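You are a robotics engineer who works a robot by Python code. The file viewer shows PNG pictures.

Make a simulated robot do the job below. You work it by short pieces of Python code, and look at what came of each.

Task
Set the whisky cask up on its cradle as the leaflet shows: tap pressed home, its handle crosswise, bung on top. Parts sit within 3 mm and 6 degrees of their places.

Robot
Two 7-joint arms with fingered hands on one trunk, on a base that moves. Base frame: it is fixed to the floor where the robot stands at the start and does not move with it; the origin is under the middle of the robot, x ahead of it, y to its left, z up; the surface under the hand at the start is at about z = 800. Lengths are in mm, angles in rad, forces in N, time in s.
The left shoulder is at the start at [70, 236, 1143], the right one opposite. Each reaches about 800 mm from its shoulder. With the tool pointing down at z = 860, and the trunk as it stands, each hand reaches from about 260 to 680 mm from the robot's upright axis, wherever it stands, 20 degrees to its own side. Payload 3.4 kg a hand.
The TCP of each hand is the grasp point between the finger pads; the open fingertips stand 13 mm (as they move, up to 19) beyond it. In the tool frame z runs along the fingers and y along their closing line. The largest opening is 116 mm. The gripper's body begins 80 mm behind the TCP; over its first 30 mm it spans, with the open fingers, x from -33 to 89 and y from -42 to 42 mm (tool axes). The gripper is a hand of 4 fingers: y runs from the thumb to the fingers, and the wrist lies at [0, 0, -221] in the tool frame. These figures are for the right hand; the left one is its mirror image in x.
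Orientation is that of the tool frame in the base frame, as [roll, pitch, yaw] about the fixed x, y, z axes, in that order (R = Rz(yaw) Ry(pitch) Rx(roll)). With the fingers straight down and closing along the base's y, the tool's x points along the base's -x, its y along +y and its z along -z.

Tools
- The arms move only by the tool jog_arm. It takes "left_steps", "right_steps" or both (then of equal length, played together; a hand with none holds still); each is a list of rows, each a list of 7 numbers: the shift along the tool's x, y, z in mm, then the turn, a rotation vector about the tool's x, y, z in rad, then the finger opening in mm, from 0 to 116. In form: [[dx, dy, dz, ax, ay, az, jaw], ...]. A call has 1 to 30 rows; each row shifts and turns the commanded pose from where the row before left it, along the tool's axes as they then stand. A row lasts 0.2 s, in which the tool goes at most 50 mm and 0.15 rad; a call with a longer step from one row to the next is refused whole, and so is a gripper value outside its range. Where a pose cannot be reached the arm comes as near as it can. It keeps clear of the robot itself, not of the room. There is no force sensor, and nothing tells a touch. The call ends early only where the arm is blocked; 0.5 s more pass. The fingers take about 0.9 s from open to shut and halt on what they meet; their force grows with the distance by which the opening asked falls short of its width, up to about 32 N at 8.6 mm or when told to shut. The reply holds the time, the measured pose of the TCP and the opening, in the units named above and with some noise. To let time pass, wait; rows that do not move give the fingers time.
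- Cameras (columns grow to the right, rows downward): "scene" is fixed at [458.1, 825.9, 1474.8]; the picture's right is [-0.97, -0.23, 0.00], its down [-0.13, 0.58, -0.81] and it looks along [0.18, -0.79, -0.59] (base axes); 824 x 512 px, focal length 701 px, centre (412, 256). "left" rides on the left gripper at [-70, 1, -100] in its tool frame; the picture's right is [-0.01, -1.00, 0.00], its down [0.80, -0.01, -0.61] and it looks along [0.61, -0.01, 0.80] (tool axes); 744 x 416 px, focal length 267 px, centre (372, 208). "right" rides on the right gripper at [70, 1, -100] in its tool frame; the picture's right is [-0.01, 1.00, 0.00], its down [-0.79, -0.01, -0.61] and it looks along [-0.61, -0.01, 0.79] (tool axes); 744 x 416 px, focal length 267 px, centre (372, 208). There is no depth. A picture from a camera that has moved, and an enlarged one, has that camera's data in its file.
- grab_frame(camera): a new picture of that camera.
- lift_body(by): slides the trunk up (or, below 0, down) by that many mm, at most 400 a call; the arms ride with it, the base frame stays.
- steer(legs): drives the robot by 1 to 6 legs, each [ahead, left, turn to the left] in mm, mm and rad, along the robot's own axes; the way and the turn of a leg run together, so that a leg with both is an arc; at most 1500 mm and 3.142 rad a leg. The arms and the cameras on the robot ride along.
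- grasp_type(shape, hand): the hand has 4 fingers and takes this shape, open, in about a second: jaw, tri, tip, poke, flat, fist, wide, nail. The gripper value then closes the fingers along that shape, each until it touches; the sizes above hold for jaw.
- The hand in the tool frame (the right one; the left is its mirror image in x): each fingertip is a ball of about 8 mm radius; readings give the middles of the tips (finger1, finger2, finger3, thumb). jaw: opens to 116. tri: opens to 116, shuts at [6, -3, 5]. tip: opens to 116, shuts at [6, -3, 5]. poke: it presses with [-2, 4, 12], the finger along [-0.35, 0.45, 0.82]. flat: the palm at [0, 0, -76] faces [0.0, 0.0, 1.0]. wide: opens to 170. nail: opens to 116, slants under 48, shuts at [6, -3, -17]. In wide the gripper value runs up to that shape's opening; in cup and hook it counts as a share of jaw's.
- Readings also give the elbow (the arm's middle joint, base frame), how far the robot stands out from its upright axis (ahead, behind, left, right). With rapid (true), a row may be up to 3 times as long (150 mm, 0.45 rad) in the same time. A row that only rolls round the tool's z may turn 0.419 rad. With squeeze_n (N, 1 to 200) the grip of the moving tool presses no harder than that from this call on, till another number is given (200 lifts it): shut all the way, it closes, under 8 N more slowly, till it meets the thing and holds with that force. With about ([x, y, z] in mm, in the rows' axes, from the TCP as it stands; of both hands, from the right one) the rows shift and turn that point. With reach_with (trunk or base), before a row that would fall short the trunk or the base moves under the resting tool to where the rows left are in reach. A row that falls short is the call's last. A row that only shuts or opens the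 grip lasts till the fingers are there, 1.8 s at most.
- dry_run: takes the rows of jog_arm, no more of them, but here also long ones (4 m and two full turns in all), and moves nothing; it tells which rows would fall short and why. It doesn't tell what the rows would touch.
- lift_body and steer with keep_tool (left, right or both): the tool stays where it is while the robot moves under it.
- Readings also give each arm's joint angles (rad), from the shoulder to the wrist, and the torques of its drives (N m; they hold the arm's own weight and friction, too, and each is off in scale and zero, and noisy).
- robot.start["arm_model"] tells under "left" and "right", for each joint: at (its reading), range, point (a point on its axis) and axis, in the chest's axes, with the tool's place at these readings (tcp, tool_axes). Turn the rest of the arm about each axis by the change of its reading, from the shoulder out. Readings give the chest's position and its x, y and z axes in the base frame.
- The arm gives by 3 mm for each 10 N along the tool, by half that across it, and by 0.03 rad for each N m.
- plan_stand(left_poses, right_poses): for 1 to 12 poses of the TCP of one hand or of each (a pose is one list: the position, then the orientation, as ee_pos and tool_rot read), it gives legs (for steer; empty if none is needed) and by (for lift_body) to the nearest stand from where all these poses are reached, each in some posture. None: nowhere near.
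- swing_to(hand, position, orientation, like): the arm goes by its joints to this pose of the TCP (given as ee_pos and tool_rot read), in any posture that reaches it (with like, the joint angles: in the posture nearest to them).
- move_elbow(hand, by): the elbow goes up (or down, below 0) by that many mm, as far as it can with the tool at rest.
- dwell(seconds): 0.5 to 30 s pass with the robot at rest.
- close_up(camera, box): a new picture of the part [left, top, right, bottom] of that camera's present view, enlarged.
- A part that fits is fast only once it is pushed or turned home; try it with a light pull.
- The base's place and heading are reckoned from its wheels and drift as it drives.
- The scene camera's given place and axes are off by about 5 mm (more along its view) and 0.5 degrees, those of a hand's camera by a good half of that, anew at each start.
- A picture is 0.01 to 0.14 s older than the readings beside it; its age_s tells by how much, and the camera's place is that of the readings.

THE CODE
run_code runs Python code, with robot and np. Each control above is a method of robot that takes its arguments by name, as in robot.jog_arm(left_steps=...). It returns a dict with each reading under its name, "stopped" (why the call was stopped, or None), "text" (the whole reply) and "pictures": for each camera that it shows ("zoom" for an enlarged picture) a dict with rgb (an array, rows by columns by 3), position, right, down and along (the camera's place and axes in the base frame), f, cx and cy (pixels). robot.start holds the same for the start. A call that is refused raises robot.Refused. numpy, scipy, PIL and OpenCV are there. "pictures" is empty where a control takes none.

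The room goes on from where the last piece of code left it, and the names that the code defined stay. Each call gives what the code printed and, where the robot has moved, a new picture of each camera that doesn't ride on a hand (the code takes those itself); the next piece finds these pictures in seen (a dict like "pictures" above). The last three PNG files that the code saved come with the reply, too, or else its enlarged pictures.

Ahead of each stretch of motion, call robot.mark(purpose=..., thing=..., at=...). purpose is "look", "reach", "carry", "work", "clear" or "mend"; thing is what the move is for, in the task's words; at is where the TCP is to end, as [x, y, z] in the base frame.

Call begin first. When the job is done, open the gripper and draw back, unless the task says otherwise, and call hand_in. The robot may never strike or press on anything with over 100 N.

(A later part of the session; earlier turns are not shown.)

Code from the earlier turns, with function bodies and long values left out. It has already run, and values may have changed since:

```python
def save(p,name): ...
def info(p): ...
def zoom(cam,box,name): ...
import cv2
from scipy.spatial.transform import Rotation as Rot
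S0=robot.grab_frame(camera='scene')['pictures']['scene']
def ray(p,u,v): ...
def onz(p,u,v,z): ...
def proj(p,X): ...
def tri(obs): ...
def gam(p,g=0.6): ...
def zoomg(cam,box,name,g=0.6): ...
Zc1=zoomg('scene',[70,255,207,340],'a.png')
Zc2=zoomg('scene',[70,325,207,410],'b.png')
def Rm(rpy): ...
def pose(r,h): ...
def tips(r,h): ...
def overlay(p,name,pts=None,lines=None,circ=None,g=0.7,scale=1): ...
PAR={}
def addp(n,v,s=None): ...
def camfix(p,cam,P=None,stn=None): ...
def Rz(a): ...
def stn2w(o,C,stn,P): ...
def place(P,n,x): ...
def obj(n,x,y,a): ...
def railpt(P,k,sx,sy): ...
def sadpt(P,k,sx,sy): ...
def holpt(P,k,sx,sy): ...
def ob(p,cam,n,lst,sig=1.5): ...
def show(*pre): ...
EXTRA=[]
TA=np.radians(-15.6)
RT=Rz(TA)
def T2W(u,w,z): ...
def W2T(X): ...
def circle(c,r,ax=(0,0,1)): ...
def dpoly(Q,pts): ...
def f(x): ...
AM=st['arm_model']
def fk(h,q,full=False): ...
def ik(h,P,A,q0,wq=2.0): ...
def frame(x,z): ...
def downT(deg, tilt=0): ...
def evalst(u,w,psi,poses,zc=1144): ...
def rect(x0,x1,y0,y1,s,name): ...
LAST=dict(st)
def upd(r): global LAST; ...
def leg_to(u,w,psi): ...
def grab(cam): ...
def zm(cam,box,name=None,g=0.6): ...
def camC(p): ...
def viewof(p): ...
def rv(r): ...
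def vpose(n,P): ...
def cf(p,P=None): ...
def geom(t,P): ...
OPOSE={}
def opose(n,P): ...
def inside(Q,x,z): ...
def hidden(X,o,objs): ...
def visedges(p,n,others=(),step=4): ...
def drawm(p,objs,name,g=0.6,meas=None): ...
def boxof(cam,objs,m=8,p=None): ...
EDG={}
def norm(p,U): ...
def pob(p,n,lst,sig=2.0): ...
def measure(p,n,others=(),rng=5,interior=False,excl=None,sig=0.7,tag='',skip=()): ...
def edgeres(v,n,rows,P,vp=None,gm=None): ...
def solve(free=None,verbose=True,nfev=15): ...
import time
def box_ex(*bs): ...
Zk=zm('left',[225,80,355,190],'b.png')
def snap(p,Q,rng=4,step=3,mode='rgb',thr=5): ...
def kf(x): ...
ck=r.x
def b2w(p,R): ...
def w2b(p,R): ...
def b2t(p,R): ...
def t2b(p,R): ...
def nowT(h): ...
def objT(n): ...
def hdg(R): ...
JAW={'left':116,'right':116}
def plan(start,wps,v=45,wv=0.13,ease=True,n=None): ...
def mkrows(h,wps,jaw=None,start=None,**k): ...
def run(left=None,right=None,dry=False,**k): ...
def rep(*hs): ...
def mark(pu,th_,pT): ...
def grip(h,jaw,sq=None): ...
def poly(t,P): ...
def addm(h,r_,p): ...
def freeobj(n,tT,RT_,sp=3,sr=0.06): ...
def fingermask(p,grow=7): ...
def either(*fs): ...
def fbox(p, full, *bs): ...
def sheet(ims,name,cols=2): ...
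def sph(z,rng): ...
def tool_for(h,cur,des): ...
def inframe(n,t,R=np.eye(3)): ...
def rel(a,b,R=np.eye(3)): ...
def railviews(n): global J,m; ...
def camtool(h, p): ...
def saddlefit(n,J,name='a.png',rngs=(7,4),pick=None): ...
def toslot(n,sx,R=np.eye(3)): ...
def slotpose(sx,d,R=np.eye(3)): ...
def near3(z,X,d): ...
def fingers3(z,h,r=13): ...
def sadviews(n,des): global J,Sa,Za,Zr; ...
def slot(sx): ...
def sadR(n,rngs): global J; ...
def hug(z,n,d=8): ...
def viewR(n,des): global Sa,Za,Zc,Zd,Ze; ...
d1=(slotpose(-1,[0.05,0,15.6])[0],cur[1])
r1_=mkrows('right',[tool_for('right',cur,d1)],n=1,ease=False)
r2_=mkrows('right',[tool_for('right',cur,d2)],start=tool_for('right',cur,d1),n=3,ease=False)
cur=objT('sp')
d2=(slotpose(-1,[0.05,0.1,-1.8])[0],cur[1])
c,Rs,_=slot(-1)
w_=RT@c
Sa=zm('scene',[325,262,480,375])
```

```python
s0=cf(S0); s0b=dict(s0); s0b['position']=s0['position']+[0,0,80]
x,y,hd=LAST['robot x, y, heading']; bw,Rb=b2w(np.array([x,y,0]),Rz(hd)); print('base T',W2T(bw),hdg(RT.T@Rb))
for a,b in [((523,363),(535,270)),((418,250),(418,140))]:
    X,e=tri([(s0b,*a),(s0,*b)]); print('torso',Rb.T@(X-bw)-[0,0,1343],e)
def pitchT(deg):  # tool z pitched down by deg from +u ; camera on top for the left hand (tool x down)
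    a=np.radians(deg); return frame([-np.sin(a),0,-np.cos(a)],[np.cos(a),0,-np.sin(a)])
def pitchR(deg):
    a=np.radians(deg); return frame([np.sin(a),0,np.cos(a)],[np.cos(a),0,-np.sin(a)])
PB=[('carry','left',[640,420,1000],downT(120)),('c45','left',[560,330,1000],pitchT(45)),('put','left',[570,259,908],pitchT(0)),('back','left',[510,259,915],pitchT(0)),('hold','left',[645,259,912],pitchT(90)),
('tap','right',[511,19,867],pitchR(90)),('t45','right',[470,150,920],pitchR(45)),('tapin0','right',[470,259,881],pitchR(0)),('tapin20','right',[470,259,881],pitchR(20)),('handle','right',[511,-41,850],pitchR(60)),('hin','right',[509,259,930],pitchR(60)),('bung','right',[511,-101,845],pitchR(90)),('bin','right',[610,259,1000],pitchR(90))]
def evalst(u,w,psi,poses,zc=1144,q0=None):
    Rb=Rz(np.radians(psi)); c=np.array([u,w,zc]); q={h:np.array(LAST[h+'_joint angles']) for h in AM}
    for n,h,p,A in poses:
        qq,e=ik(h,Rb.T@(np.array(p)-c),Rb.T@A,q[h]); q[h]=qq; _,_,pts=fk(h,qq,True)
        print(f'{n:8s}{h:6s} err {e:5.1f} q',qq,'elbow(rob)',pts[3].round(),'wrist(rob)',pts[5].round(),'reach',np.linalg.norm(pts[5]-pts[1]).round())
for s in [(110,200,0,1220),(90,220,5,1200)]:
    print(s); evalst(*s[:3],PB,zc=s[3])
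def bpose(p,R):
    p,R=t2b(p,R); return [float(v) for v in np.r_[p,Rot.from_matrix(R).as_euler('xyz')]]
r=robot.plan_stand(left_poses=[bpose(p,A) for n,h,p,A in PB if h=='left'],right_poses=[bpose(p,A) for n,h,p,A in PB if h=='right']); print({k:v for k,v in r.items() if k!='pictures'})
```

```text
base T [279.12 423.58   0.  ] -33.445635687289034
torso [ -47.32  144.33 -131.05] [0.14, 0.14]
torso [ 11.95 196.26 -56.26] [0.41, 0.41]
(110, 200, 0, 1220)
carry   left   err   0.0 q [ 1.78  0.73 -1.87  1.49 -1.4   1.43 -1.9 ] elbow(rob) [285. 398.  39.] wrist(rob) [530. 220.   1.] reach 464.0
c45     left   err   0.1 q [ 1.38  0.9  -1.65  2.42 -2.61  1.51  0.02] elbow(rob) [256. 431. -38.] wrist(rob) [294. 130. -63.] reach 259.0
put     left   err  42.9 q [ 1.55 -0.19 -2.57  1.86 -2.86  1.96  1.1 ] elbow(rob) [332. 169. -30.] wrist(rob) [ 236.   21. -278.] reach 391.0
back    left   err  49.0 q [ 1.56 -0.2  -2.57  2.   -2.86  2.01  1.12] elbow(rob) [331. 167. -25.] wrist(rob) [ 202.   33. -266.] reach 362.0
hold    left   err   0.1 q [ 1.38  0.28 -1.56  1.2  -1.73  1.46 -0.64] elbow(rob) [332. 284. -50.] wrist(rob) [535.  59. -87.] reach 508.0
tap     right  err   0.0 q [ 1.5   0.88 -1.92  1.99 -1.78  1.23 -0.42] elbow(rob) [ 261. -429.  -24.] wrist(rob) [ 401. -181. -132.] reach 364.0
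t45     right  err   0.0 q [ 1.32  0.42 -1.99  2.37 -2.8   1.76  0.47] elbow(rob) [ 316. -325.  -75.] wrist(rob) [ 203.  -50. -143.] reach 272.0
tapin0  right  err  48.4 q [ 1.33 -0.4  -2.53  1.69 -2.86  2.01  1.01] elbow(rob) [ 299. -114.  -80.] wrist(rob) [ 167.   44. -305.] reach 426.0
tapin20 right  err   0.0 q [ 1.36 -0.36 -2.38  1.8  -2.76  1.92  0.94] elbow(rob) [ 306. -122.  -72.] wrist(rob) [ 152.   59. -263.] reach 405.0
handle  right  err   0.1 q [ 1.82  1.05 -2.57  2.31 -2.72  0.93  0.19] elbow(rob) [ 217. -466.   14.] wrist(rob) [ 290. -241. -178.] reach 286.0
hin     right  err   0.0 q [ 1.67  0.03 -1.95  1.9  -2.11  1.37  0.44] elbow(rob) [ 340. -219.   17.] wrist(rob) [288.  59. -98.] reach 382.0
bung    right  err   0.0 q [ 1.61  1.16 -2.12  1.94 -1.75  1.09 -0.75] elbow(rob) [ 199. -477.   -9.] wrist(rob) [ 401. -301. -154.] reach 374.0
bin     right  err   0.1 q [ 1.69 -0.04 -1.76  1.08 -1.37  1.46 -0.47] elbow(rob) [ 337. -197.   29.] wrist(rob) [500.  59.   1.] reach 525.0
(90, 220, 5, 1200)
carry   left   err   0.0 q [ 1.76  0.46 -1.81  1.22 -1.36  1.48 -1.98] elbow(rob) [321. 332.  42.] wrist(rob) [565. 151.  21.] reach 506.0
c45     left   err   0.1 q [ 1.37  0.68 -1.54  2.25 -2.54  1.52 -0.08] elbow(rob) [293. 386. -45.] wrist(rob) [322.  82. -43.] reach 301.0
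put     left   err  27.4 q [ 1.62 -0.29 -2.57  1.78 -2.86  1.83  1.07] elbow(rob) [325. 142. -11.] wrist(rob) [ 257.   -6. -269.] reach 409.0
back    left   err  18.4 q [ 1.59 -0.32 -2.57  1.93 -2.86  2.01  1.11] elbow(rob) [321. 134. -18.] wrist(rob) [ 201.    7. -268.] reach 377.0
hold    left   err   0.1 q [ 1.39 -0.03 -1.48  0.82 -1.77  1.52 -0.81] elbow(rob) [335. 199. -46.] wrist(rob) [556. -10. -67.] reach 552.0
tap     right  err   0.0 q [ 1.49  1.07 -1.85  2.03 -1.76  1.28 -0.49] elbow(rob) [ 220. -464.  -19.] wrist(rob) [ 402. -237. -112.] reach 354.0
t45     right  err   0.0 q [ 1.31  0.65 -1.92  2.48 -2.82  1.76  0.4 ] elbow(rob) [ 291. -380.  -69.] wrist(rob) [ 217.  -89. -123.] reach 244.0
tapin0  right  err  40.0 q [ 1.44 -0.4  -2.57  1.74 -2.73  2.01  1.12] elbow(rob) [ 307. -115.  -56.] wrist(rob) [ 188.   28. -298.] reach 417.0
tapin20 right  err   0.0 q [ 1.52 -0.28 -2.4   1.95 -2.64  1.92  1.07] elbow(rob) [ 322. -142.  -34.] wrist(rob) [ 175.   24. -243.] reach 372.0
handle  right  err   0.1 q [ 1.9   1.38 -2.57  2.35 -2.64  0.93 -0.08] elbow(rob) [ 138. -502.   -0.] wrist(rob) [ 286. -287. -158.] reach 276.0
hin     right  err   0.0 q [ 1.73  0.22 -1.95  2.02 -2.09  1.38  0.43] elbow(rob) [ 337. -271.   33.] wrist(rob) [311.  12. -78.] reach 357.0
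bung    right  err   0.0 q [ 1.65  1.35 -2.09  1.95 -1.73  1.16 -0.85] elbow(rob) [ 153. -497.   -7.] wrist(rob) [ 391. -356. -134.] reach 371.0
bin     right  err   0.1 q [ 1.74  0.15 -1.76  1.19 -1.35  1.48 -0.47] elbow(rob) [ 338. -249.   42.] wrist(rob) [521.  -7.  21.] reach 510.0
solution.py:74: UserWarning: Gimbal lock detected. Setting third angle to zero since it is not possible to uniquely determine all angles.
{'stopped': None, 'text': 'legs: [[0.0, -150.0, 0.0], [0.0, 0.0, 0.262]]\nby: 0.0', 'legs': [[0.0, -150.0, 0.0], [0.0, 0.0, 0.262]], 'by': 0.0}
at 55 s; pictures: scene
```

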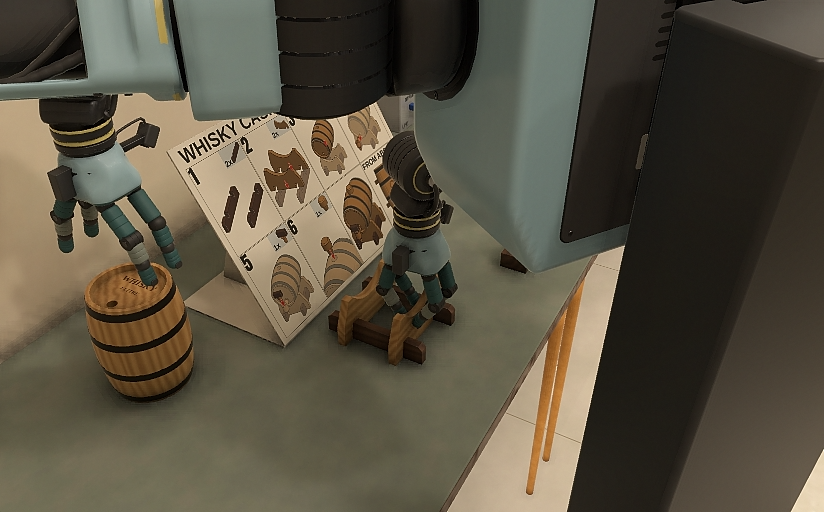

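```python
AXS={h:(np.array(AM[h]['point']),np.array(AM[h]['axis'])/np.linalg.norm(AM[h]['axis'],axis=1)[:,None],np.array(AM[h]['at']),np.array(AM[h]['tcp']),np.array(AM[h]['tool_axes']).T,np.array(AM[h]['range'])) for h in AM}
def fkj(h,q):
    p,a,at,tcp,A,_=AXS[h]; R=np.eye(3); t=np.zeros(3); P=[];Z=[]
    for i in range(7):
        P.append(R@p[i]+t); Z.append(R@a[i]); Ri=rv(a[i]*(q[i]-at[i])); t=R@(p[i]-Ri@p[i])+t; R=R@Ri
    e=R@tcp+t; P=np.array(P);Z=np.array(Z)
    return e,R@A,np.r_[np.cross(Z,e-P).T/300,Z.T],P
def rlog(R):
    v=np.array([R[2,1]-R[1,2],R[0,2]-R[2,0],R[1,0]-R[0,1]])/2; s=np.linalg.norm(v); return v*(np.arctan2(s,(np.trace(R)-1)/2)/s) if s>1e-9 else v
def ik2(h,P,A,q,it=8):
    lo,hi=AXS[h][5].T; q=q.copy()
    for k in range(it):
        e,R,Jm,pts=fkj(h,q); err=np.r_[(P-e)/300,rlog(A@R.T)]; Jp=Jm.T@np.linalg.inv(Jm@Jm.T+1e-3*np.eye(6))
        g=np.exp(-(q-lo)/0.2)-np.exp(-(hi-q)/0.2); n=(np.eye(7)-Jp@Jm)@g*0.3*(k<it-2); n*=min(1,0.05/(np.abs(n).max()+1e-9))
        dq=Jp@err; dq*=min(1,0.3/(np.abs(dq).max()+1e-9)); q=np.clip(q+dq+n,lo,hi)
    e,R,Jm,pts=fkj(h,q); return q,np.linalg.norm(np.r_[P-e,300*rlog(A@R.T)]),np.minimum(q-lo,hi-q).min(),pts
def trypath(h,s,poses,q,verbose=False,it=5):
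    Rb=Rz(np.radians(s[2])); c=np.array([s[0],s[1],s[3]]); e,R,_,_=fkj(h,q); cur=(c+Rb@e,Rb@R); worst=9; out=[]
    for n,p,A in poses:
        _,P_,R_=plan(cur,[(p,A)],ease=False,v=48,wv=.145); mm=9;ee=0
        for P1,R1 in zip(P_[1:],R_[1:]):
            q,er,mg,pts=ik2(h,Rb.T@(P1-c),Rb.T@R1,q,it); mm=min(mm,mg-er/50); ee=max(ee,er)
        cur=(np.array(p,float),A); worst=min(worst,mm); out.append(round(mm,2))
        if verbose: print(f'{n:7s} margin {mm:5.2f} err {ee:4.1f}',q,'elbowT',(c+Rb@pts[3]).round(),'wrist(rob)',pts[5].round())
    return worst,out,q
ql=np.array(LAST['left_joint angles']); qr=np.array(LAST['right_joint angles'])
PL=[('c45',[560,300,1000],pitchT(45)),('put',[570,259,908],pitchT(0)),('back',[512,259,915],pitchT(0)),('up',[540,259,1000],pitchT(40)),('hold',[645,259,912],pitchT(75))]
t0=time.time(); res=[]
for u in (20,80):
  for w in (50,150,250):
    for psi in (0,20):
      for zc in (1080,1180,1280):
        wv,o,_=trypath('left',(u,w,psi,zc),PL,ql,it=4); res.append((wv,u,w,psi,zc,o))
res.sort(reverse=True)
for r_ in res[:14]: print(r_)
print(time.time()-t0)
```

```text
(np.float64(0.021834684035835474), 80, 250, 0, 1080, [np.float64(0.21), np.float64(0.06), np.float64(0.02), np.float64(0.2), np.float64(0.48)])
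(np.float64(-0.09162086657080717), 20, 250, 0, 1080, [np.float64(0.36), np.float64(-0.09), np.float64(0.08), np.float64(0.22), np.float64(0.39)])
(np.float64(-0.3065510961935067), 80, 250, 0, 1180, [np.float64(0.22), np.float64(-0.31), np.float64(-0.23), np.float64(0.09), np.float64(0.46)])
(np.float64(-0.46429555906901887), 20, 250, 0, 1180, [np.float64(0.38), np.float64(-0.46), np.float64(-0.33), np.float64(0.06), np.float64(0.38)])
(np.float64(-1.413514592721802), 80, 150, 20, 1080, [np.float64(0.32), np.float64(-1.41), np.float64(-0.29), np.float64(0.07), np.float64(0.23)])
(np.float64(-1.440902280201599), 80, 250, 0, 1280, [np.float64(0.2), np.float64(-1.44), np.float64(-1.34), np.float64(-0.51), np.float64(0.34)])
(np.float64(-1.5393927828171814), 80, 250, 20, 1080, [np.float64(0.29), np.float64(-0.25), np.float64(-0.26), np.float64(0.08), np.float64(-1.54)])
(np.float64(-1.5669774159232839), 80, 150, 0, 1080, [np.float64(0.16), np.float64(-1.57), np.float64(-0.78), np.float64(-0.6), np.float64(0.25)])
(np.float64(-1.5974901796712977), 20, 150, 20, 1080, [np.float64(0.45), np.float64(-1.6), np.float64(-0.62), np.float64(0.03), np.float64(-1.34)])
(np.float64(-1.6169401006852784), 20, 250, 0, 1280, [np.float64(0.26), np.float64(-1.62), np.float64(-1.47), np.float64(-0.58), np.float64(0.26)])
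(np.float64(-1.8933532350073838), 80, 150, 20, 1180, [np.float64(0.34), np.float64(-1.89), np.float64(-1.21), np.float64(-0.29), np.float64(0.21)])
(np.float64(-1.9403117829863552), 20, 150, 20, 1180, [np.float64(0.47), np.float64(-1.94), np.float64(-1.42), np.float64(-0.53), np.float64(-1.35)])
(np.float64(-2.0238986822446896), 20, 150, 0, 1080, [np.float64(0.34), np.float64(-2.02), np.float64(-0.87), np.float64(-0.44), np.float64(0.32)])
(np.float64(-2.1571810903189985), 80, 150, 0, 1180, [np.float64(0.14), np.float64(-2.1), np.float64(-2.16), np.float64(-1.43), np.float64(0.17)])
1.1404447555541992
at 55 s; pictures: none, as the robot has not moved
```

```python
res=[]
for u in (0,50,100,150):
  for w in (200,275,350,425):
    for psi in (-15,0,15):
      for zc in (900,960,1020,1080):
        wv,o,_=trypath('left',(u,w,psi,zc),PL,ql,it=4); res.append((round(float(wv),2),u,w,psi,zc,[float(x) for x in o]))
res.sort(reverse=True)
for r_ in res[:14]: print(r_)
PR=lambda a:[('tap',[511,19,900],pitchR(90+a)),('t45',[470,170,940],pitchR(45+a)),('tapin',[470,259,881],pitchR(a)),('tapend',[512,259,881],pitchR(a)),('handle',[511,-41,850],pitchR(60)),('hin',[509,259,920],pitchR(60)),('bung',[511,-101,845],pitchR(80)),('bin',[610,259,1000],pitchR(80))]
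for a in (0,30):
    out=[]
    for r_ in res[:60]:
        wv,o,_=trypath('right',r_[1:5],PR(a),qr,it=4); out.append((round(min(float(wv),r_[0]),2),r_[1:5],r_[0],[float(x) for x in o]))
    out.sort(reverse=True); print(a); [print(o) for o in out[:8]]
```

```text
(0.18, 100, 275, 0, 900, [0.25, 0.3, 0.18, 0.22, 0.36])
(0.18, 0, 350, -15, 960, [0.4, 0.22, 0.18, 0.31, 0.31])
(0.17, 50, 350, -15, 900, [0.31, 0.27, 0.17, 0.29, 0.33])
(0.17, 50, 275, 0, 960, [0.33, 0.17, 0.21, 0.3, 0.31])
(0.15, 100, 350, -15, 900, [0.23, 0.22, 0.15, 0.26, 0.35])
(0.14, 0, 350, -15, 1020, [0.38, 0.16, 0.14, 0.28, 0.45])
(0.14, 0, 275, -15, 900, [0.34, 0.14, 0.18, 0.22, 0.33])
(0.13, 150, 350, -15, 900, [0.14, 0.2, 0.13, 0.22, 0.33])
(0.13, 100, 425, -15, 900, [0.28, 0.18, 0.13, 0.22, 0.21])
(0.12, 150, 350, 0, 900, [0.18, 0.15, 0.12, 0.23, 0.23])
(0.12, 100, 275, 0, 960, [0.22, 0.22, 0.12, 0.19, 0.47])
(0.12, 100, 200, 15, 900, [0.3, 0.14, 0.12, 0.16, 0.17])
(0.11, 150, 275, 0, 900, [0.16, 0.19, 0.11, 0.14, 0.37])
(0.11, 50, 350, -15, 960, [0.3, 0.21, 0.11, 0.26, 0.44])
0
(-0.12, (0, 275, 0, 1020), -0.05, [0.31, 0.22, 0.09, 0.12, -0.12, 0.24, 0.58, 0.06])
(-0.21, (100, 275, -15, 1020), -0.04, [0.34, 0.11, -0.21, 0.02, -0.17, 0.21, 0.43, 0.13])
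(-0.35, (50, 275, 0, 900), 0.09, [0.09, 0.2, 0.03, 0.18, -0.35, 0.35, 0.29, -0.31])
(-0.44, (50, 350, -15, 960), 0.11, [0.22, 0.26, -0.18, 0.02, -0.26, 0.28, 0.56, -0.44])
(-0.52, (0, 275, 0, 1080), 0.01, [0.43, 0.18, 0.01, 0.05, -0.52, 0.2, 0.55, 0.32])
(-0.78, (50, 275, 0, 960), 0.17, [0.19, 0.15, -0.05, 0.22, -0.78, 0.26, 0.42, 0.24])
(-0.89, (50, 200, 0, 960), -0.2, [0.22, 0.31, 0.07, 0.12, 0.05, 0.26, 0.46, -0.89])
(-0.93, (50, 200, 0, 900), 0.05, [0.13, 0.24, 0.19, 0.21, 0.1, 0.35, 0.34, -0.93])
30
(0.05, (50, 275, 0, 1080), 0.05, [0.07, 0.2, 0.16, 0.31, 0.08, 0.19, 0.34, 0.44])
(0.01, (0, 275, 0, 1080), 0.01, [0.01, 0.17, 0.3, 0.34, 0.27, 0.4, 0.55, 0.32])
(-0.1, (100, 275, -15, 1020), -0.04, [-0.1, 0.15, 0.21, 0.3, 0.11, 0.26, 0.43, 0.13])
(-0.16, (50, 275, 0, 1020), 0.1, [-0.16, 0.13, 0.14, 0.26, 0.06, 0.2, 0.37, 0.36])
(-0.27, (100, 350, -15, 1020), 0.03, [-0.27, 0.13, 0.0, 0.13, 0.04, 0.26, 0.38, 0.4])
(-0.27, (50, 350, 0, 1080), 0.03, [0.04, 0.17, -0.27, 0.12, 0.02, 0.19, 0.28, 0.44])
(-0.28, (50, 350, -15, 1080), 0.0, [-0.28, 0.15, 0.19, 0.22, 0.23, 0.38, 0.55, 0.26])
(-0.6, (0, 275, 0, 1020), -0.05, [-0.6, 0.09, 0.28, 0.41, 0.25, 0.41, 0.58, 0.07])
at 55 s; pictures: none, as the robot has not moved
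```

```python
for s in [(30,280,0,980),(0,300,-5,1000)]:
    print(s); trypath('left',s,PL,ql,verbose=True,it=10)
for s in [(30,280,0,1090),(0,300,-5,1090)]:
    print(s); trypath('left',s,PL[-1:],ql,verbose=True,it=10); trypath('right',s,PR(25),qr,verbose=True,it=10)
```

```text
(30, 280, 0, 980)
c45     margin  0.36 err  0.0 [ 2.14  0.38 -1.62  1.75 -1.79  1.48 -0.19] elbowT [ 320.  591. 1122.] wrist(rob) [373.  20. 177.]
put     margin  0.22 err  0.0 [ 2.18 -0.07 -2.27  1.97 -2.64  1.59  0.83] elbowT [ 328.  475. 1122.] wrist(rob) [319. -21. -72.]
back    margin  0.28 err  0.0 [ 2.28 -0.12 -2.2   2.14 -2.51  1.71  0.91] elbowT [ 310.  460. 1144.] wrist(rob) [261. -21. -65.]
up      margin  0.37 err  0.0 [ 2.29  0.25 -1.75  1.78 -1.76  1.39 -0.01] elbowT [ 304.  556. 1156.] wrist(rob) [340. -21. 162.]
hold    margin  0.20 err  0.0 [ 1.9  -0.2  -1.73  0.5  -1.39  1.55 -0.87] elbowT [ 346.  433. 1062.] wrist(rob) [558. -21. 146.]
(0, 300, -5, 1000)
c45     margin  0.41 err  0.0 [ 2.08  0.41 -1.65  1.72 -1.86  1.48 -0.17] elbowT [ 323.  592. 1126.] wrist(rob) [402.  35. 157.]
put     margin  0.20 err  0.0 [ 2.1  -0.05 -2.33  1.88 -2.67  1.58  0.83] elbowT [ 327.  474. 1123.] wrist(rob) [351. -11. -92.]
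back    margin  0.25 err  0.0 [ 2.19 -0.1  -2.28  2.05 -2.55  1.72  0.9 ] elbowT [ 311.  460. 1143.] wrist(rob) [293. -16. -85.]
up      margin  0.39 err  0.0 [ 2.24  0.27 -1.81  1.74 -1.82  1.38  0.01] elbowT [ 306.  556. 1164.] wrist(rob) [373.  -9. 142.]
hold    margin  0.07 err  2.5 [ 1.82 -0.28 -1.73  0.22 -1.43  1.54 -0.98] elbowT [ 324.  405. 1060.] wrist(rob) [586.  11. 125.]
(30, 280, 0, 1090)
hold    margin  0.33 err  0.0 [ 1.69 -0.07 -1.69  0.78 -1.59  1.4  -0.71] elbowT [ 365.  468. 1121.] wrist(rob) [558. -21.  36.]
tap     margin  0.21 err  0.0 [ 1.83  0.64 -1.99  1.2  -1.07  1.8  -1.07] elbowT [ 326.  -99. 1140.] wrist(rob) [ 575. -261.   11.]
t45     margin  0.34 err  0.0 [ 2.07  0.72 -1.88  2.14 -1.59  1.33 -0.17] elbowT [ 297. -116. 1190.] wrist(rob) [ 364. -110.   58.]
tapin   margin  0.18 err  0.0 [ 1.96  0.06 -2.23  2.26 -2.55  1.63  0.87] elbowT [ 357.   50. 1178.] wrist(rob) [ 239.  -21. -115.]
tapend  margin  0.28 err  0.0 [ 1.97  0.1  -2.26  2.15 -2.58  1.5   0.8 ] elbowT [ 356.   39. 1181.] wrist(rob) [ 281.  -21. -115.]
handle  margin  0.14 err  0.0 [ 1.75  1.43 -1.93  2.18 -2.05  1.05 -0.68] elbowT [ 161. -224. 1092.] wrist(rob) [ 370. -321.  -48.]
hin     margin  0.28 err  0.0 [ 1.8   0.41 -1.72  1.95 -1.92  1.43  0.01] elbowT [ 352.  -40. 1147.] wrist(rob) [368. -21.  22.]
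bung    margin  0.42 err  0.0 [ 1.68  1.32 -1.78  1.8  -1.65  1.31 -1.08] elbowT [ 191. -214. 1095.] wrist(rob) [ 443. -381.  -27.]
bin     margin  0.46 err  0.0 [ 1.92  0.09 -1.74  0.97 -1.34  1.55 -0.71] elbowT [ 356.   46. 1181.] wrist(rob) [542. -21. 128.]
(0, 300, -5, 1090)
hold    margin  0.29 err  0.0 [ 1.67 -0.11 -1.69  0.56 -1.59  1.4  -0.8 ] elbowT [ 348.  447. 1115.] wrist(rob) [589.  10.  36.]
tap     margin  0.13 err  0.0 [ 1.75  0.33 -2.03  0.72 -1.05  1.87 -1.32] elbowT [ 304.  -27. 1126.] wrist(rob) [ 627. -227.   11.]
t45     margin  0.31 err  0.0 [ 2.05  0.61 -1.9   1.96 -1.56  1.27 -0.33] elbowT [ 250.  -95. 1192.] wrist(rob) [404. -95.  58.]
tapin   margin  0.21 err  0.0 [ 1.93  0.11 -2.23  2.17 -2.65  1.49  0.74] elbowT [ 307.   28. 1170.] wrist(rob) [ 272.  -17. -115.]
tapend  margin  0.21 err  0.0 [ 1.94  0.11 -2.25  2.04 -2.65  1.36  0.7 ] elbowT [ 306.   27. 1172.] wrist(rob) [ 314.  -14. -115.]
handle  margin  0.21 err  0.0 [ 1.76  1.21 -1.94  1.95 -1.95  0.97 -0.77] elbowT [ 146. -197. 1103.] wrist(rob) [ 429. -305.  -48.]
hin     margin  0.49 err  0.0 [ 1.77  0.34 -1.72  1.79 -1.92  1.36 -0.15] elbowT [ 301.  -29. 1141.] wrist(rob) [400.  -6.  22.]
bung    margin  0.62 err  0.0 [ 1.65  1.07 -1.76  1.53 -1.59  1.29 -1.2 ] elbowT [ 180. -181. 1097.] wrist(rob) [ 506. -358.  -27.]
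bin     margin  0.17 err  0.0 [ 1.85 -0.23 -1.71  0.39 -1.37  1.59 -1.03] elbowT [ 303.  128. 1158.] wrist(rob) [573.   9. 128.]
at 55 s; pictures: none, as the robot has not moved
```

```python
for s in [(30,280,0,1010),(30,280,0,1040),(20,290,0,1030),(10,280,0,1030),(30,300,0,1030),(20,310,0,1040)]:
    print(s,[float(x) for x in trypath('left',s,PL,ql,it=10)[1]],[float(x) for x in trypath('right',s,PR(25),qr,it=10)[1]])
L10=grab('left'); Zk2=zm('left',[230,45,515,225],'a.png'); Sk=zm('scene',[60,250,230,410],'b.png')
```

```text
(30, 280, 0, 1010) [0.35, 0.19, 0.23, 0.36, 0.26] [0.12, 0.25, 0.15, 0.28, 0.1, 0.29, 0.46, 0.34]
(30, 280, 0, 1040) [0.35, 0.16, 0.19, 0.31, 0.29] [0.15, 0.29, 0.16, 0.3, 0.11, 0.27, 0.44, 0.4]
(20, 290, 0, 1030) [0.38, 0.16, 0.2, 0.32, 0.15] [0.13, 0.26, 0.16, 0.3, 0.13, 0.32, 0.47, 0.37]
(10, 280, 0, 1030) [0.39, 0.14, 0.19, 0.34, 0.07] [0.12, 0.26, 0.21, 0.35, 0.18, 0.36, 0.53, 0.29]
(30, 300, 0, 1030) [0.36, 0.18, 0.17, 0.29, 0.17] [0.13, 0.26, 0.1, 0.24, 0.08, 0.28, 0.43, 0.39]
(20, 310, 0, 1040) [0.38, 0.16, 0.16, 0.27, -0.05] [0.13, 0.26, 0.11, 0.25, 0.11, 0.32, 0.45, 0.4]
at 55 s; pictures: a.png, b.png
```

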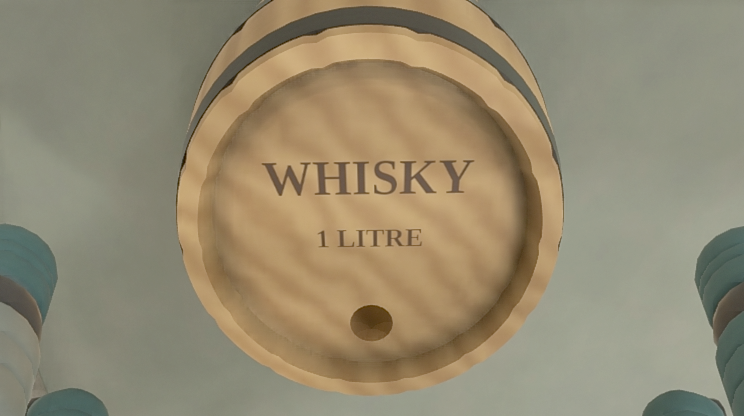

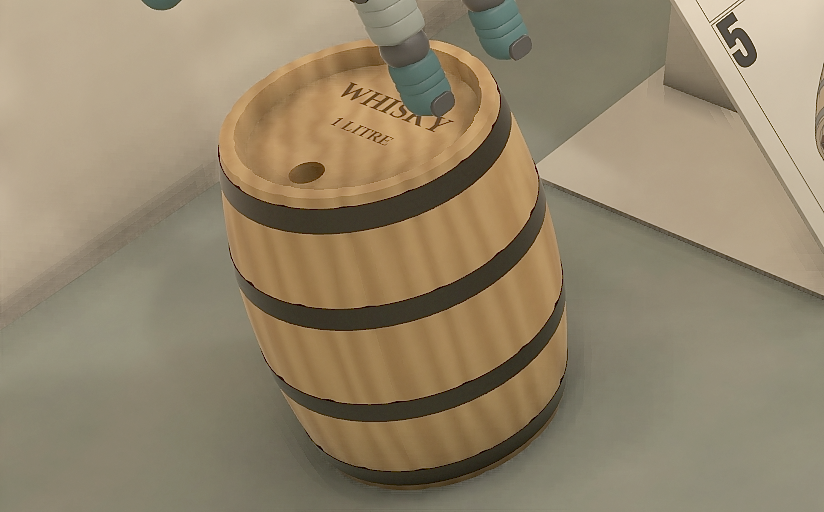

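```python
CUR={}
def curres(v,n,fn,kind,xy,sig,P):
    o,C=vpose(v,P); t,R=opose(n,P); c,ax,r=fn(P); M=C.T@R; c=M@np.array(c,float)+C.T@(t-o); ax=M@np.array(ax,float); X=np.c_[xy,np.ones(len(xy))]
    if kind=='y':
        m=np.cross(X,ax); nm=np.linalg.norm(m,axis=1); return (np.abs(m@c)/nm-r)/c[2]/sig
    a=np.cross(ax,[0.3,0.5,0.81]);a/=np.linalg.norm(a); b=np.cross(ax,a); Hi=np.linalg.inv(np.stack([a,b,c],1)); Q=Hi.T@np.diag([1,1,-r*r])@Hi; Y=X@Q
    return (Y*X).sum(1)/(2*np.hypot(Y[:,0],Y[:,1]))/sig
EXTRA[:]=[lambda P:np.concatenate([curres(*c,P) for c in CUR.values() if ACT is None or c[1] in ACT]+[np.zeros(1)])]
ACT=None
def cur3(p,n,fn,kind='c',span=None):
    t,R=opose(n,PAR); c,ax,r=fn(PAR); c=t+R@np.array(c,float); ax=R@np.array(ax,float)
    if kind=='c': return [circle(c,r,ax)]
    o=cf(p)['position']; d=o-c; d-=ax*(d@ax); D=np.linalg.norm(d); d/=D; e=np.cross(ax,d); s=np.linspace(span[0],span[1],25)[:,None]
    return [c+ax*s+r*(d*r/D+sg*e*np.sqrt(1-(r/D)**2)) for sg in (1,-1)]
def mcur(p,n,key,fn,kind='c',span=None,keep=None,rng=4,sig=1.0,step=5,thr=5):
    out=[]
    for X in cur3(p,n,fn,kind,span):
        U=snap(p,proj(cf(p),X),rng=rng,step=step,thr=thr)
        if len(U) and keep is not None: U=U[keep(U)]
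        if len(U): out.append(U)
    CUR.pop((id(p),n,key),None)
    if not out: return np.zeros((0,2))
    U=np.concatenate(out); CUR[(id(p),n,key)]=(viewof(p),n,fn,kind,norm(p,U),sig*max(1,len(U)/8)**.5/p['f']); KEEP.append(p); return U
KEEP=[]
def addcur(p,n,key,fn,U,kind='c',sig=1.5): CUR[(id(p),n,key)]=(viewof(p),n,fn,kind,norm(p,np.array(U,float)),sig/p['f']); KEEP.append(p)
for k,v in dict(kro=50,kri=44,kd=10,ke=27.5,khr=6.5,kz1=71,kz2=61,kz3=29,kz4=19,kr1=51.3,kr2=53,kr3=56.8,kr4=57.5,kbr=9).items(): addp(k,v,1.5)
Zx=(0,0,1)
KC=dict(ro=lambda P:((0,0,75),Zx,P['kro']),ri=lambda P:((0,0,75),Zx,P['kri']),hd=lambda P:((0,0,75-P['kd']),Zx,P['kri']),hole=lambda P:((-P['ke'],0,75-P['kd']),Zx,P['khr']),bot=lambda P:((0,0,-75),Zx,P['kro']),
  bung=lambda P:((56.6,0,0),(1,0,0),P['kbr']))
for i in (1,2,3,4):
    KC[f'h{i}']=lambda P,i=i:((0,0,P[f'kz{i}']),Zx,P[f'kr{i}']); KC[f'g{i}']=lambda P,i=i:((0,0,-P[f'kz{i}']),Zx,P[f'kr{i}'])
obj('k0',ck[0],ck[1],ck[2]); OPOSE['k0']=lambda P:(np.array([P['k0_x'],P['k0_y'],P['zt']+75]),Rz(P['k0_a']))
def facing(p,n,key,lim=0.15):  # keep points on the camera-facing half of a hoop
    t,R=opose(n,PAR); c,ax,r=KC[key](PAR); c=t+R@np.array(c,float); X=circle(c,r,R@np.array(ax,float)); q=cf(p); v=q['position']-X; v/=np.linalg.norm(v,axis=1)[:,None]
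    nr=(X-c)/r+R[:,2]*0.0025*((c-t)@R[:,2]); ok=(nr*v).sum(1)>lim; U=proj(q,X)
    return lambda V: ok[np.argmin(np.linalg.norm(V[:,None]-U[None],axis=2),1)]
def drawc(p,items,meas=(),g=0.6,im=None):
    im=np.ascontiguousarray(gam(p,g)) if im is None else im; q=cf(p)
    for it in items:
        for X in cur3(p,*it):
            for u in proj(q,X)[::2]:
                if abs(u).max()<5000: cv2.circle(im,(int((u[0]-.5)*16),int((u[1]-.5)*16)),11,(0,255,255),-1,cv2.LINE_AA,4)
    for U in meas:
        for u in U: cv2.circle(im,(int((u[0]-.5)*16),int((u[1]-.5)*16)),18,(255,0,0),-1,cv2.LINE_AA,4)
    return im
sheet([drawc(z,[('k0',KC[k]) for k in ks]) for z,ks in [(Zk2,['ro','ri','hole','h1','h2']),(Zc1,['ro','ri','hole','h1','h2']),(Zk,['ro','ri','hole','h2','h3','bung']),(Zc2,['h3','h4','g4','g3','g2','g1','bot'])]],'a.png')
```

```text
at 55 s; pictures: a.png
```

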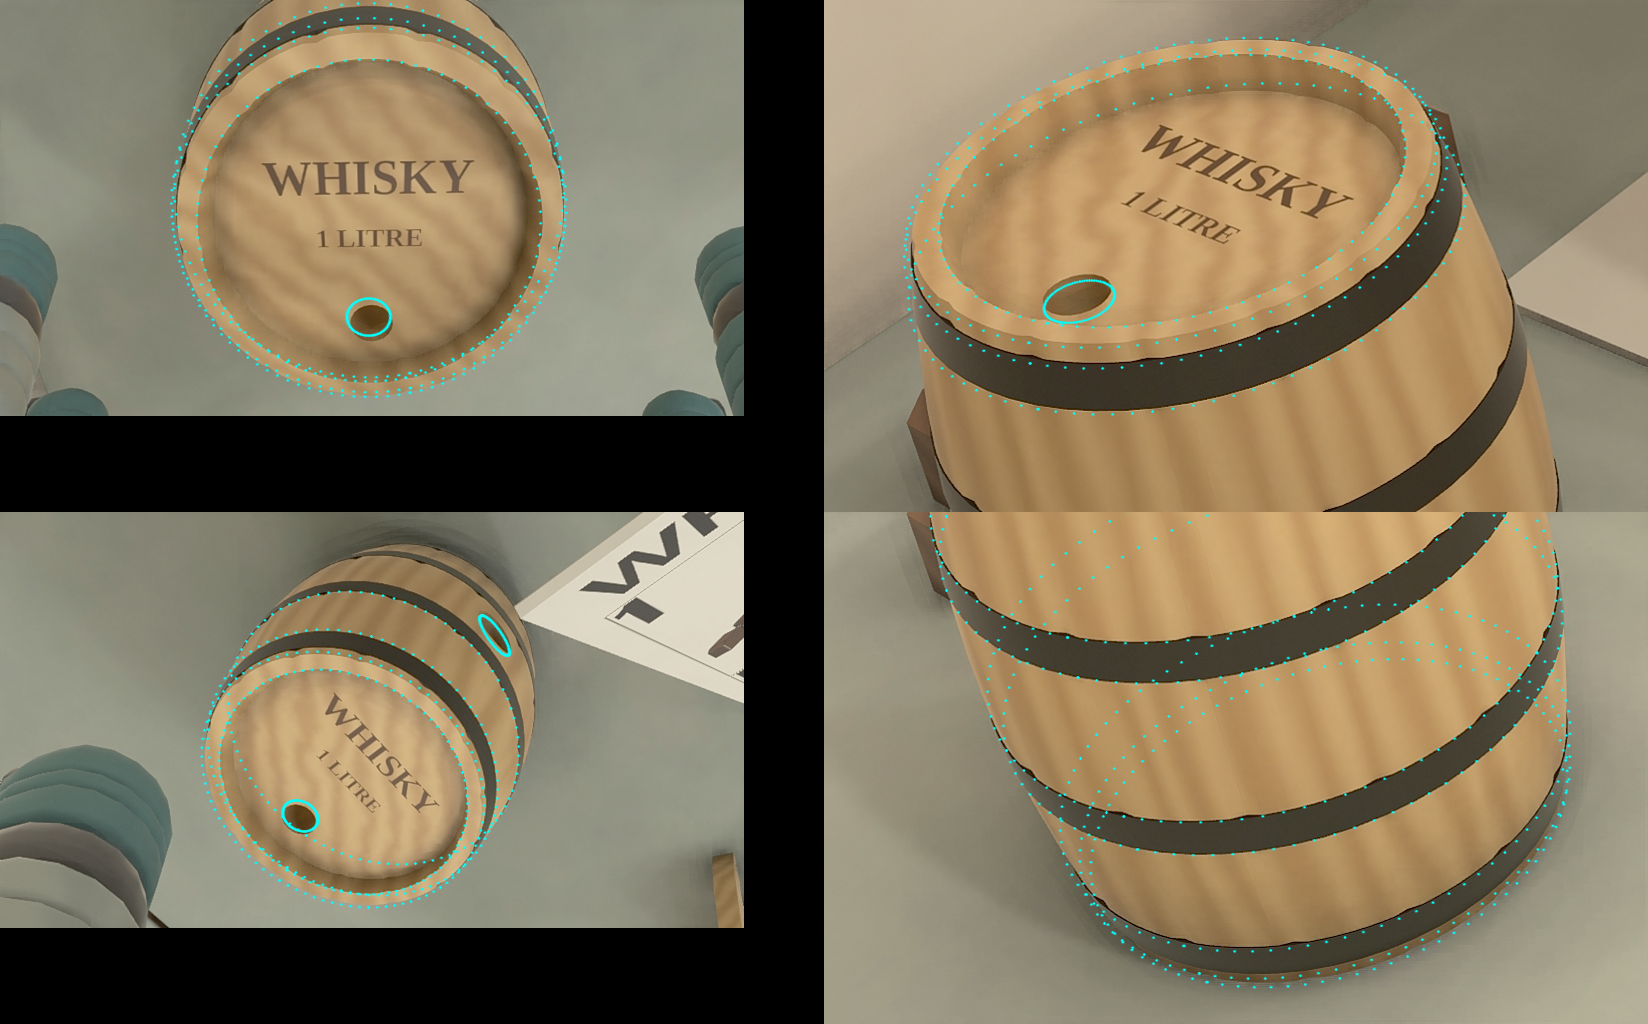

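```python
PAR.update(kd=8.5,kro=49.2,kr1=50.3,kr2=52.2,khr=6.2)
def farside(p,n,key,lim=0.15):
    f=facing(p,n,key,-lim); return lambda V:~f(V)
KJ=[(Zk2,'ri',None),(Zk2,'ro','far'),(Zk2,'hole',None),(Zk2,'h1','near'),(Zk2,'h2','near'),(Zc1,'ri',None),(Zc1,'ro','far'),(Zc1,'hole',None),(Zc1,'h1','near'),(Zc1,'h2','near'),(Zk,'ri',None),(Zk,'ro','far'),(Zk,'hole',None),(Zk,'h2','near'),(Zk,'bung',None)]+[(Zc2,k,'near') for k in ['h3','h4','g4','g3','g2','bot']]
def kfit(n,KJ,rngs=(8,5,3),free=None,ex=None):
    global ACT
    for rng in rngs:
        M={}
        for z,k,side,*e in KJ:
            kp=None if side is None else (facing(z,n,k) if side=='near' else farside(z,n,k))
            if e and e[0] is not None: kp=(lambda V,kp=kp,e=e[0]:(~e(V))&(kp(V) if kp else True))
            M.setdefault(id(z),[]).append(mcur(z,n,k,KC[k],keep=kp,rng=rng,step=12 if k in('hole','bung') else 4,thr=3))
        ACT=[n]; solve(free=free,verbose=False); ACT=None
    return M
M=kfit('k0',KJ,free=('k',viewof(Zk2)+'_')); show('k',viewof(Zk2)+'_')
sheet([drawc(z,[('k0',KC[k]) for k in ks],M[id(z)]) for z,ks in [(Zk2,['ro','ri','hole']),(Zc1,['ro','ri','hole']),(Zk,['ro','ri','hole','bung']),(Zc2,['bot'])]],'a.png')
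print(objT('k0')[0],hdg(objT('k0')[1]),camtool('left',Zk2)[0],hdg(camtool('left',Zk2)[1]))
```

```text
kro=48.95±0.06, kri=43.90±0.06, kd=7.98±0.11, ke=28.07±0.10, khr=6.28±0.06, kz1=70.95±0.15, kz2=60.76±0.08, kz3=29.22±0.08, kz4=18.72±0.08, kr1=49.83±0.10, kr2=52.23±0.06, kr3=56.84±0.08, kr4=57.57±0.08, kbr=8.78±0.31, k0_x=936.87±0.04, k0_y=257.98±0.05, k0_a=-103.80±0.18, v32_t0=-0.38±0.23, v32_r0=0.02±0.07, v32_t1=-0.47±0.24, v32_r1=-0.02±0.07, v32_t2=0.55±0.20, v32_r2=-0.00±0.08
[832.98 500.42 880.3 ] -88.20339348058019 [ 832.13  501.21 1001.84] 90.87198398229852
at 55 s; pictures: a.png
```

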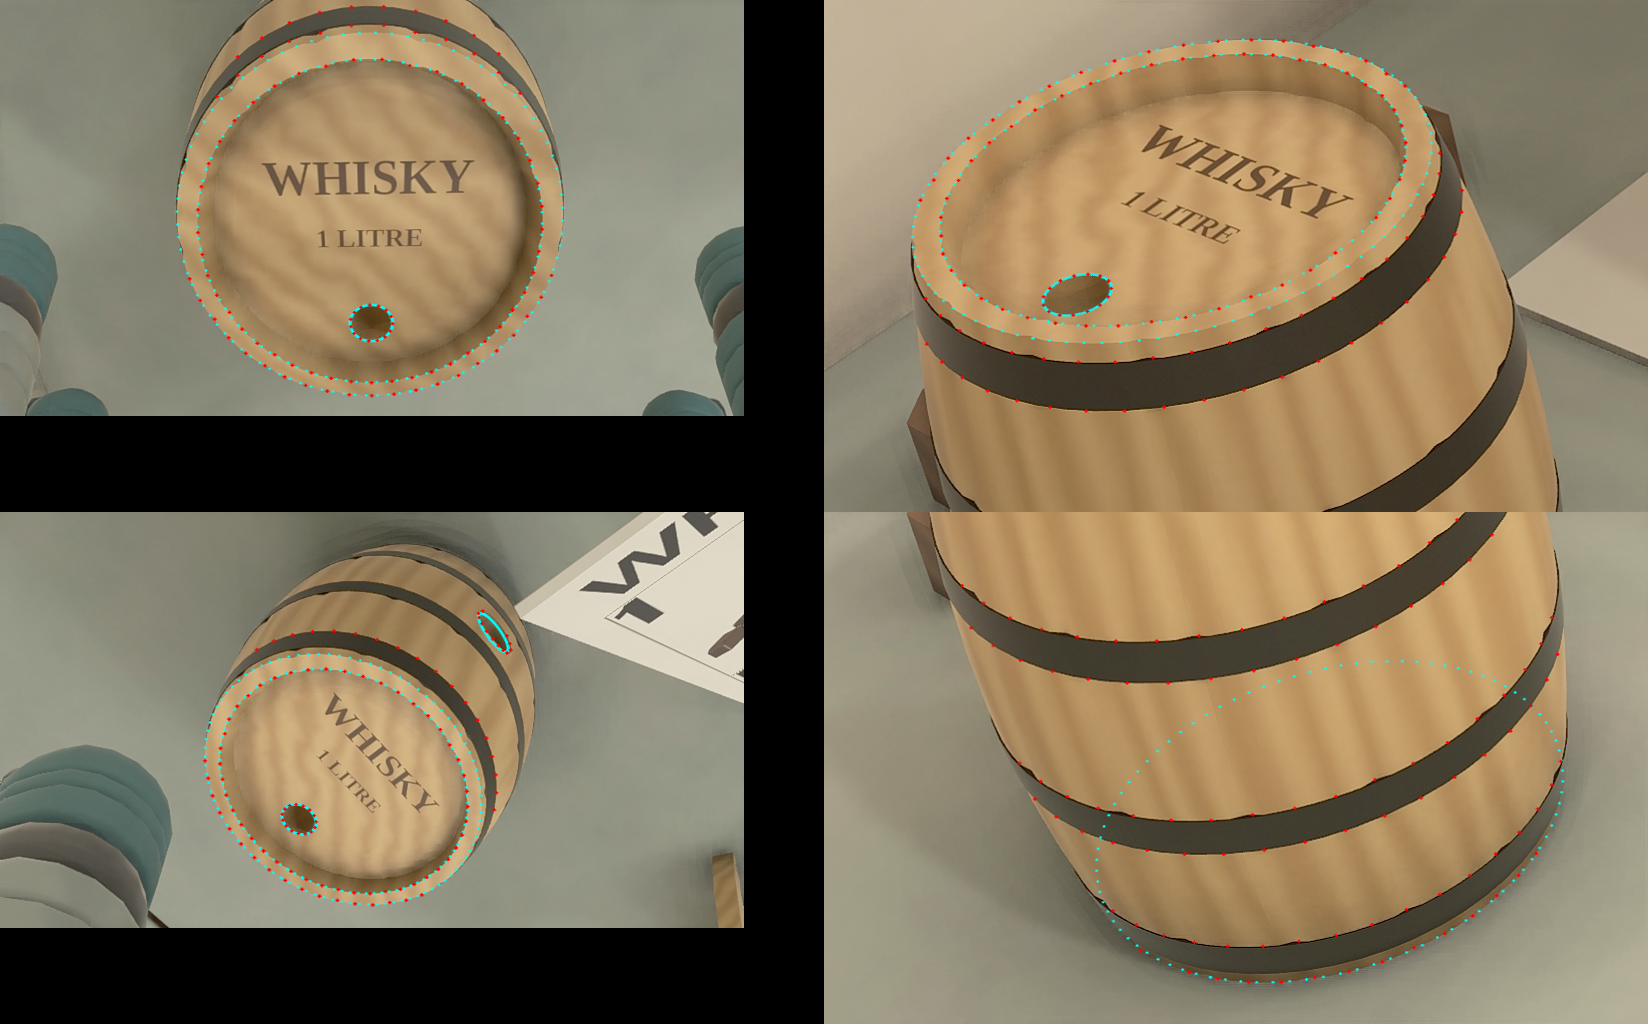

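```python
p,G=nowT('right'); mark('clear','second saddle',p+[0,0,60]); grip('right',34)
kc,kR=objT('k0'); Gk=downT(hdg(kR)+180); gk=kc+[0,0,75-33]
mark('reach','cask',gk); upd(robot.grasp_type(shape='wide',hand='left')); JAW['left']=170; print(LAST['left_fingertips'],LAST['left_grip_width'])
SB=(30,280,0)
bT=W2T(bw); Ra_=Rz(np.radians(hdg(RT.T@Rb))); wait=bT+Ra_@(np.array([520,19,0])-[SB[0],SB[1],0]); wait[2]=955; Gw=Ra_@downT(0); print(wait,hdg(Gw))
wr=[(p+[0,0,52],G),([562,170,935],downT(-72)),(wait,Gw)]
cp=camtool('left',Zk2); gk2=gk+Gk[:,1]*0.7
wl=[(gk2+[0,0,45],Gk),(gk2,Gk)]
n=len(mkrows('right',wr)); rr=mkrows('right',wr,n=n,jaw=34); rl=mkrows('left',wl,n=n,start=cp,jaw=124)
r=run(left=rl,right=rr,dry=True)
if 'every row' in r['text']:
    run(left=rl,right=rr); rep(); print(LAST['left_fingertips'])
    L11=grab('left'); addm('left',LAST,L11); R8=grab('right'); addm('right',LAST,R8); Sk=zm('scene',[40,200,230,410])
    sheet([drawc(L11,[('k0',KC[k]) for k in ('ro','ri','hole')]),drawc(Sk,[('k0',KC[k]) for k in ('ro','bot')]),drawm(R8,['ho'],None)],'a.png')
```

```text
["right joints allow a turn about the tool's z of: [2.618, -4.014]"]
right grip 33.6 [[18.8, 24.6, 4.3], [-18.6, 25.0, 5.1], [-19.0, -24.3, 3.5], [18.8, -24.4, 4.5]]
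[[-19.2, 92.6, -12.8], [18.6, 93.4, -13.2], [19.1, -92.1, -11.5], [-18.8, -95.5, -13.1]] 168.6
[544.13 -64.26 955.  ] -33.445635687289034
11 rows: every row is in reach
left fingertips at the last pose, as now bent (base frame): [[1027.0, 228.0, 935.0], [1036.0, 265.0, 935.0], [856.0, 308.0, 934.0], [844.0, 271.0, 936.0]]
right fingertips at the last pose, as now bent (base frame): [[507.0, -230.0, 953.0], [482.0, -202.0, 952.0], [520.0, -169.0, 953.0], [545.0, -197.0, 952.0]]
["left joints allow a turn about the tool's z of: [1.047, -4.887]", "right joints allow a turn about the tool's z of: [3.84, -2.094]"]
left T [833.38 499.7  921.6 ] hdg 91.75 x [-0.03, 1.0, -0.001] z [0.001, -0.001, -1.0] grip 120.1 
   q [ 1.49  1.19 -2.1   1.71 -1.71  0.96 -1.96] tq [ 7.77  1.49  5.93  0.38 -0.02  0.15  0.01] elbow [ 704.  715. 1322.]
right T [540.3  -61.95 957.5 ] hdg -33.85 x [0.831, -0.557, 0.004] z [0.0, -0.007, -1.0] grip 33.2 
   q [ 1.48  0.85 -1.96  1.58 -1.65  1.11 -0.8 ] tq [11.81  0.02  4.18 -0.93 -0.27 -0.15  0.06] elbow [ 268.  -77. 1317.]
t 59.9 chest z 1344.2
[[-19.2, 70.5, 2.7], [19.0, 69.8, 3.5], [18.4, -70.3, 2.2], [-19.3, -69.6, 3.0]]
at 60 s; pictures: scene, a.png
```

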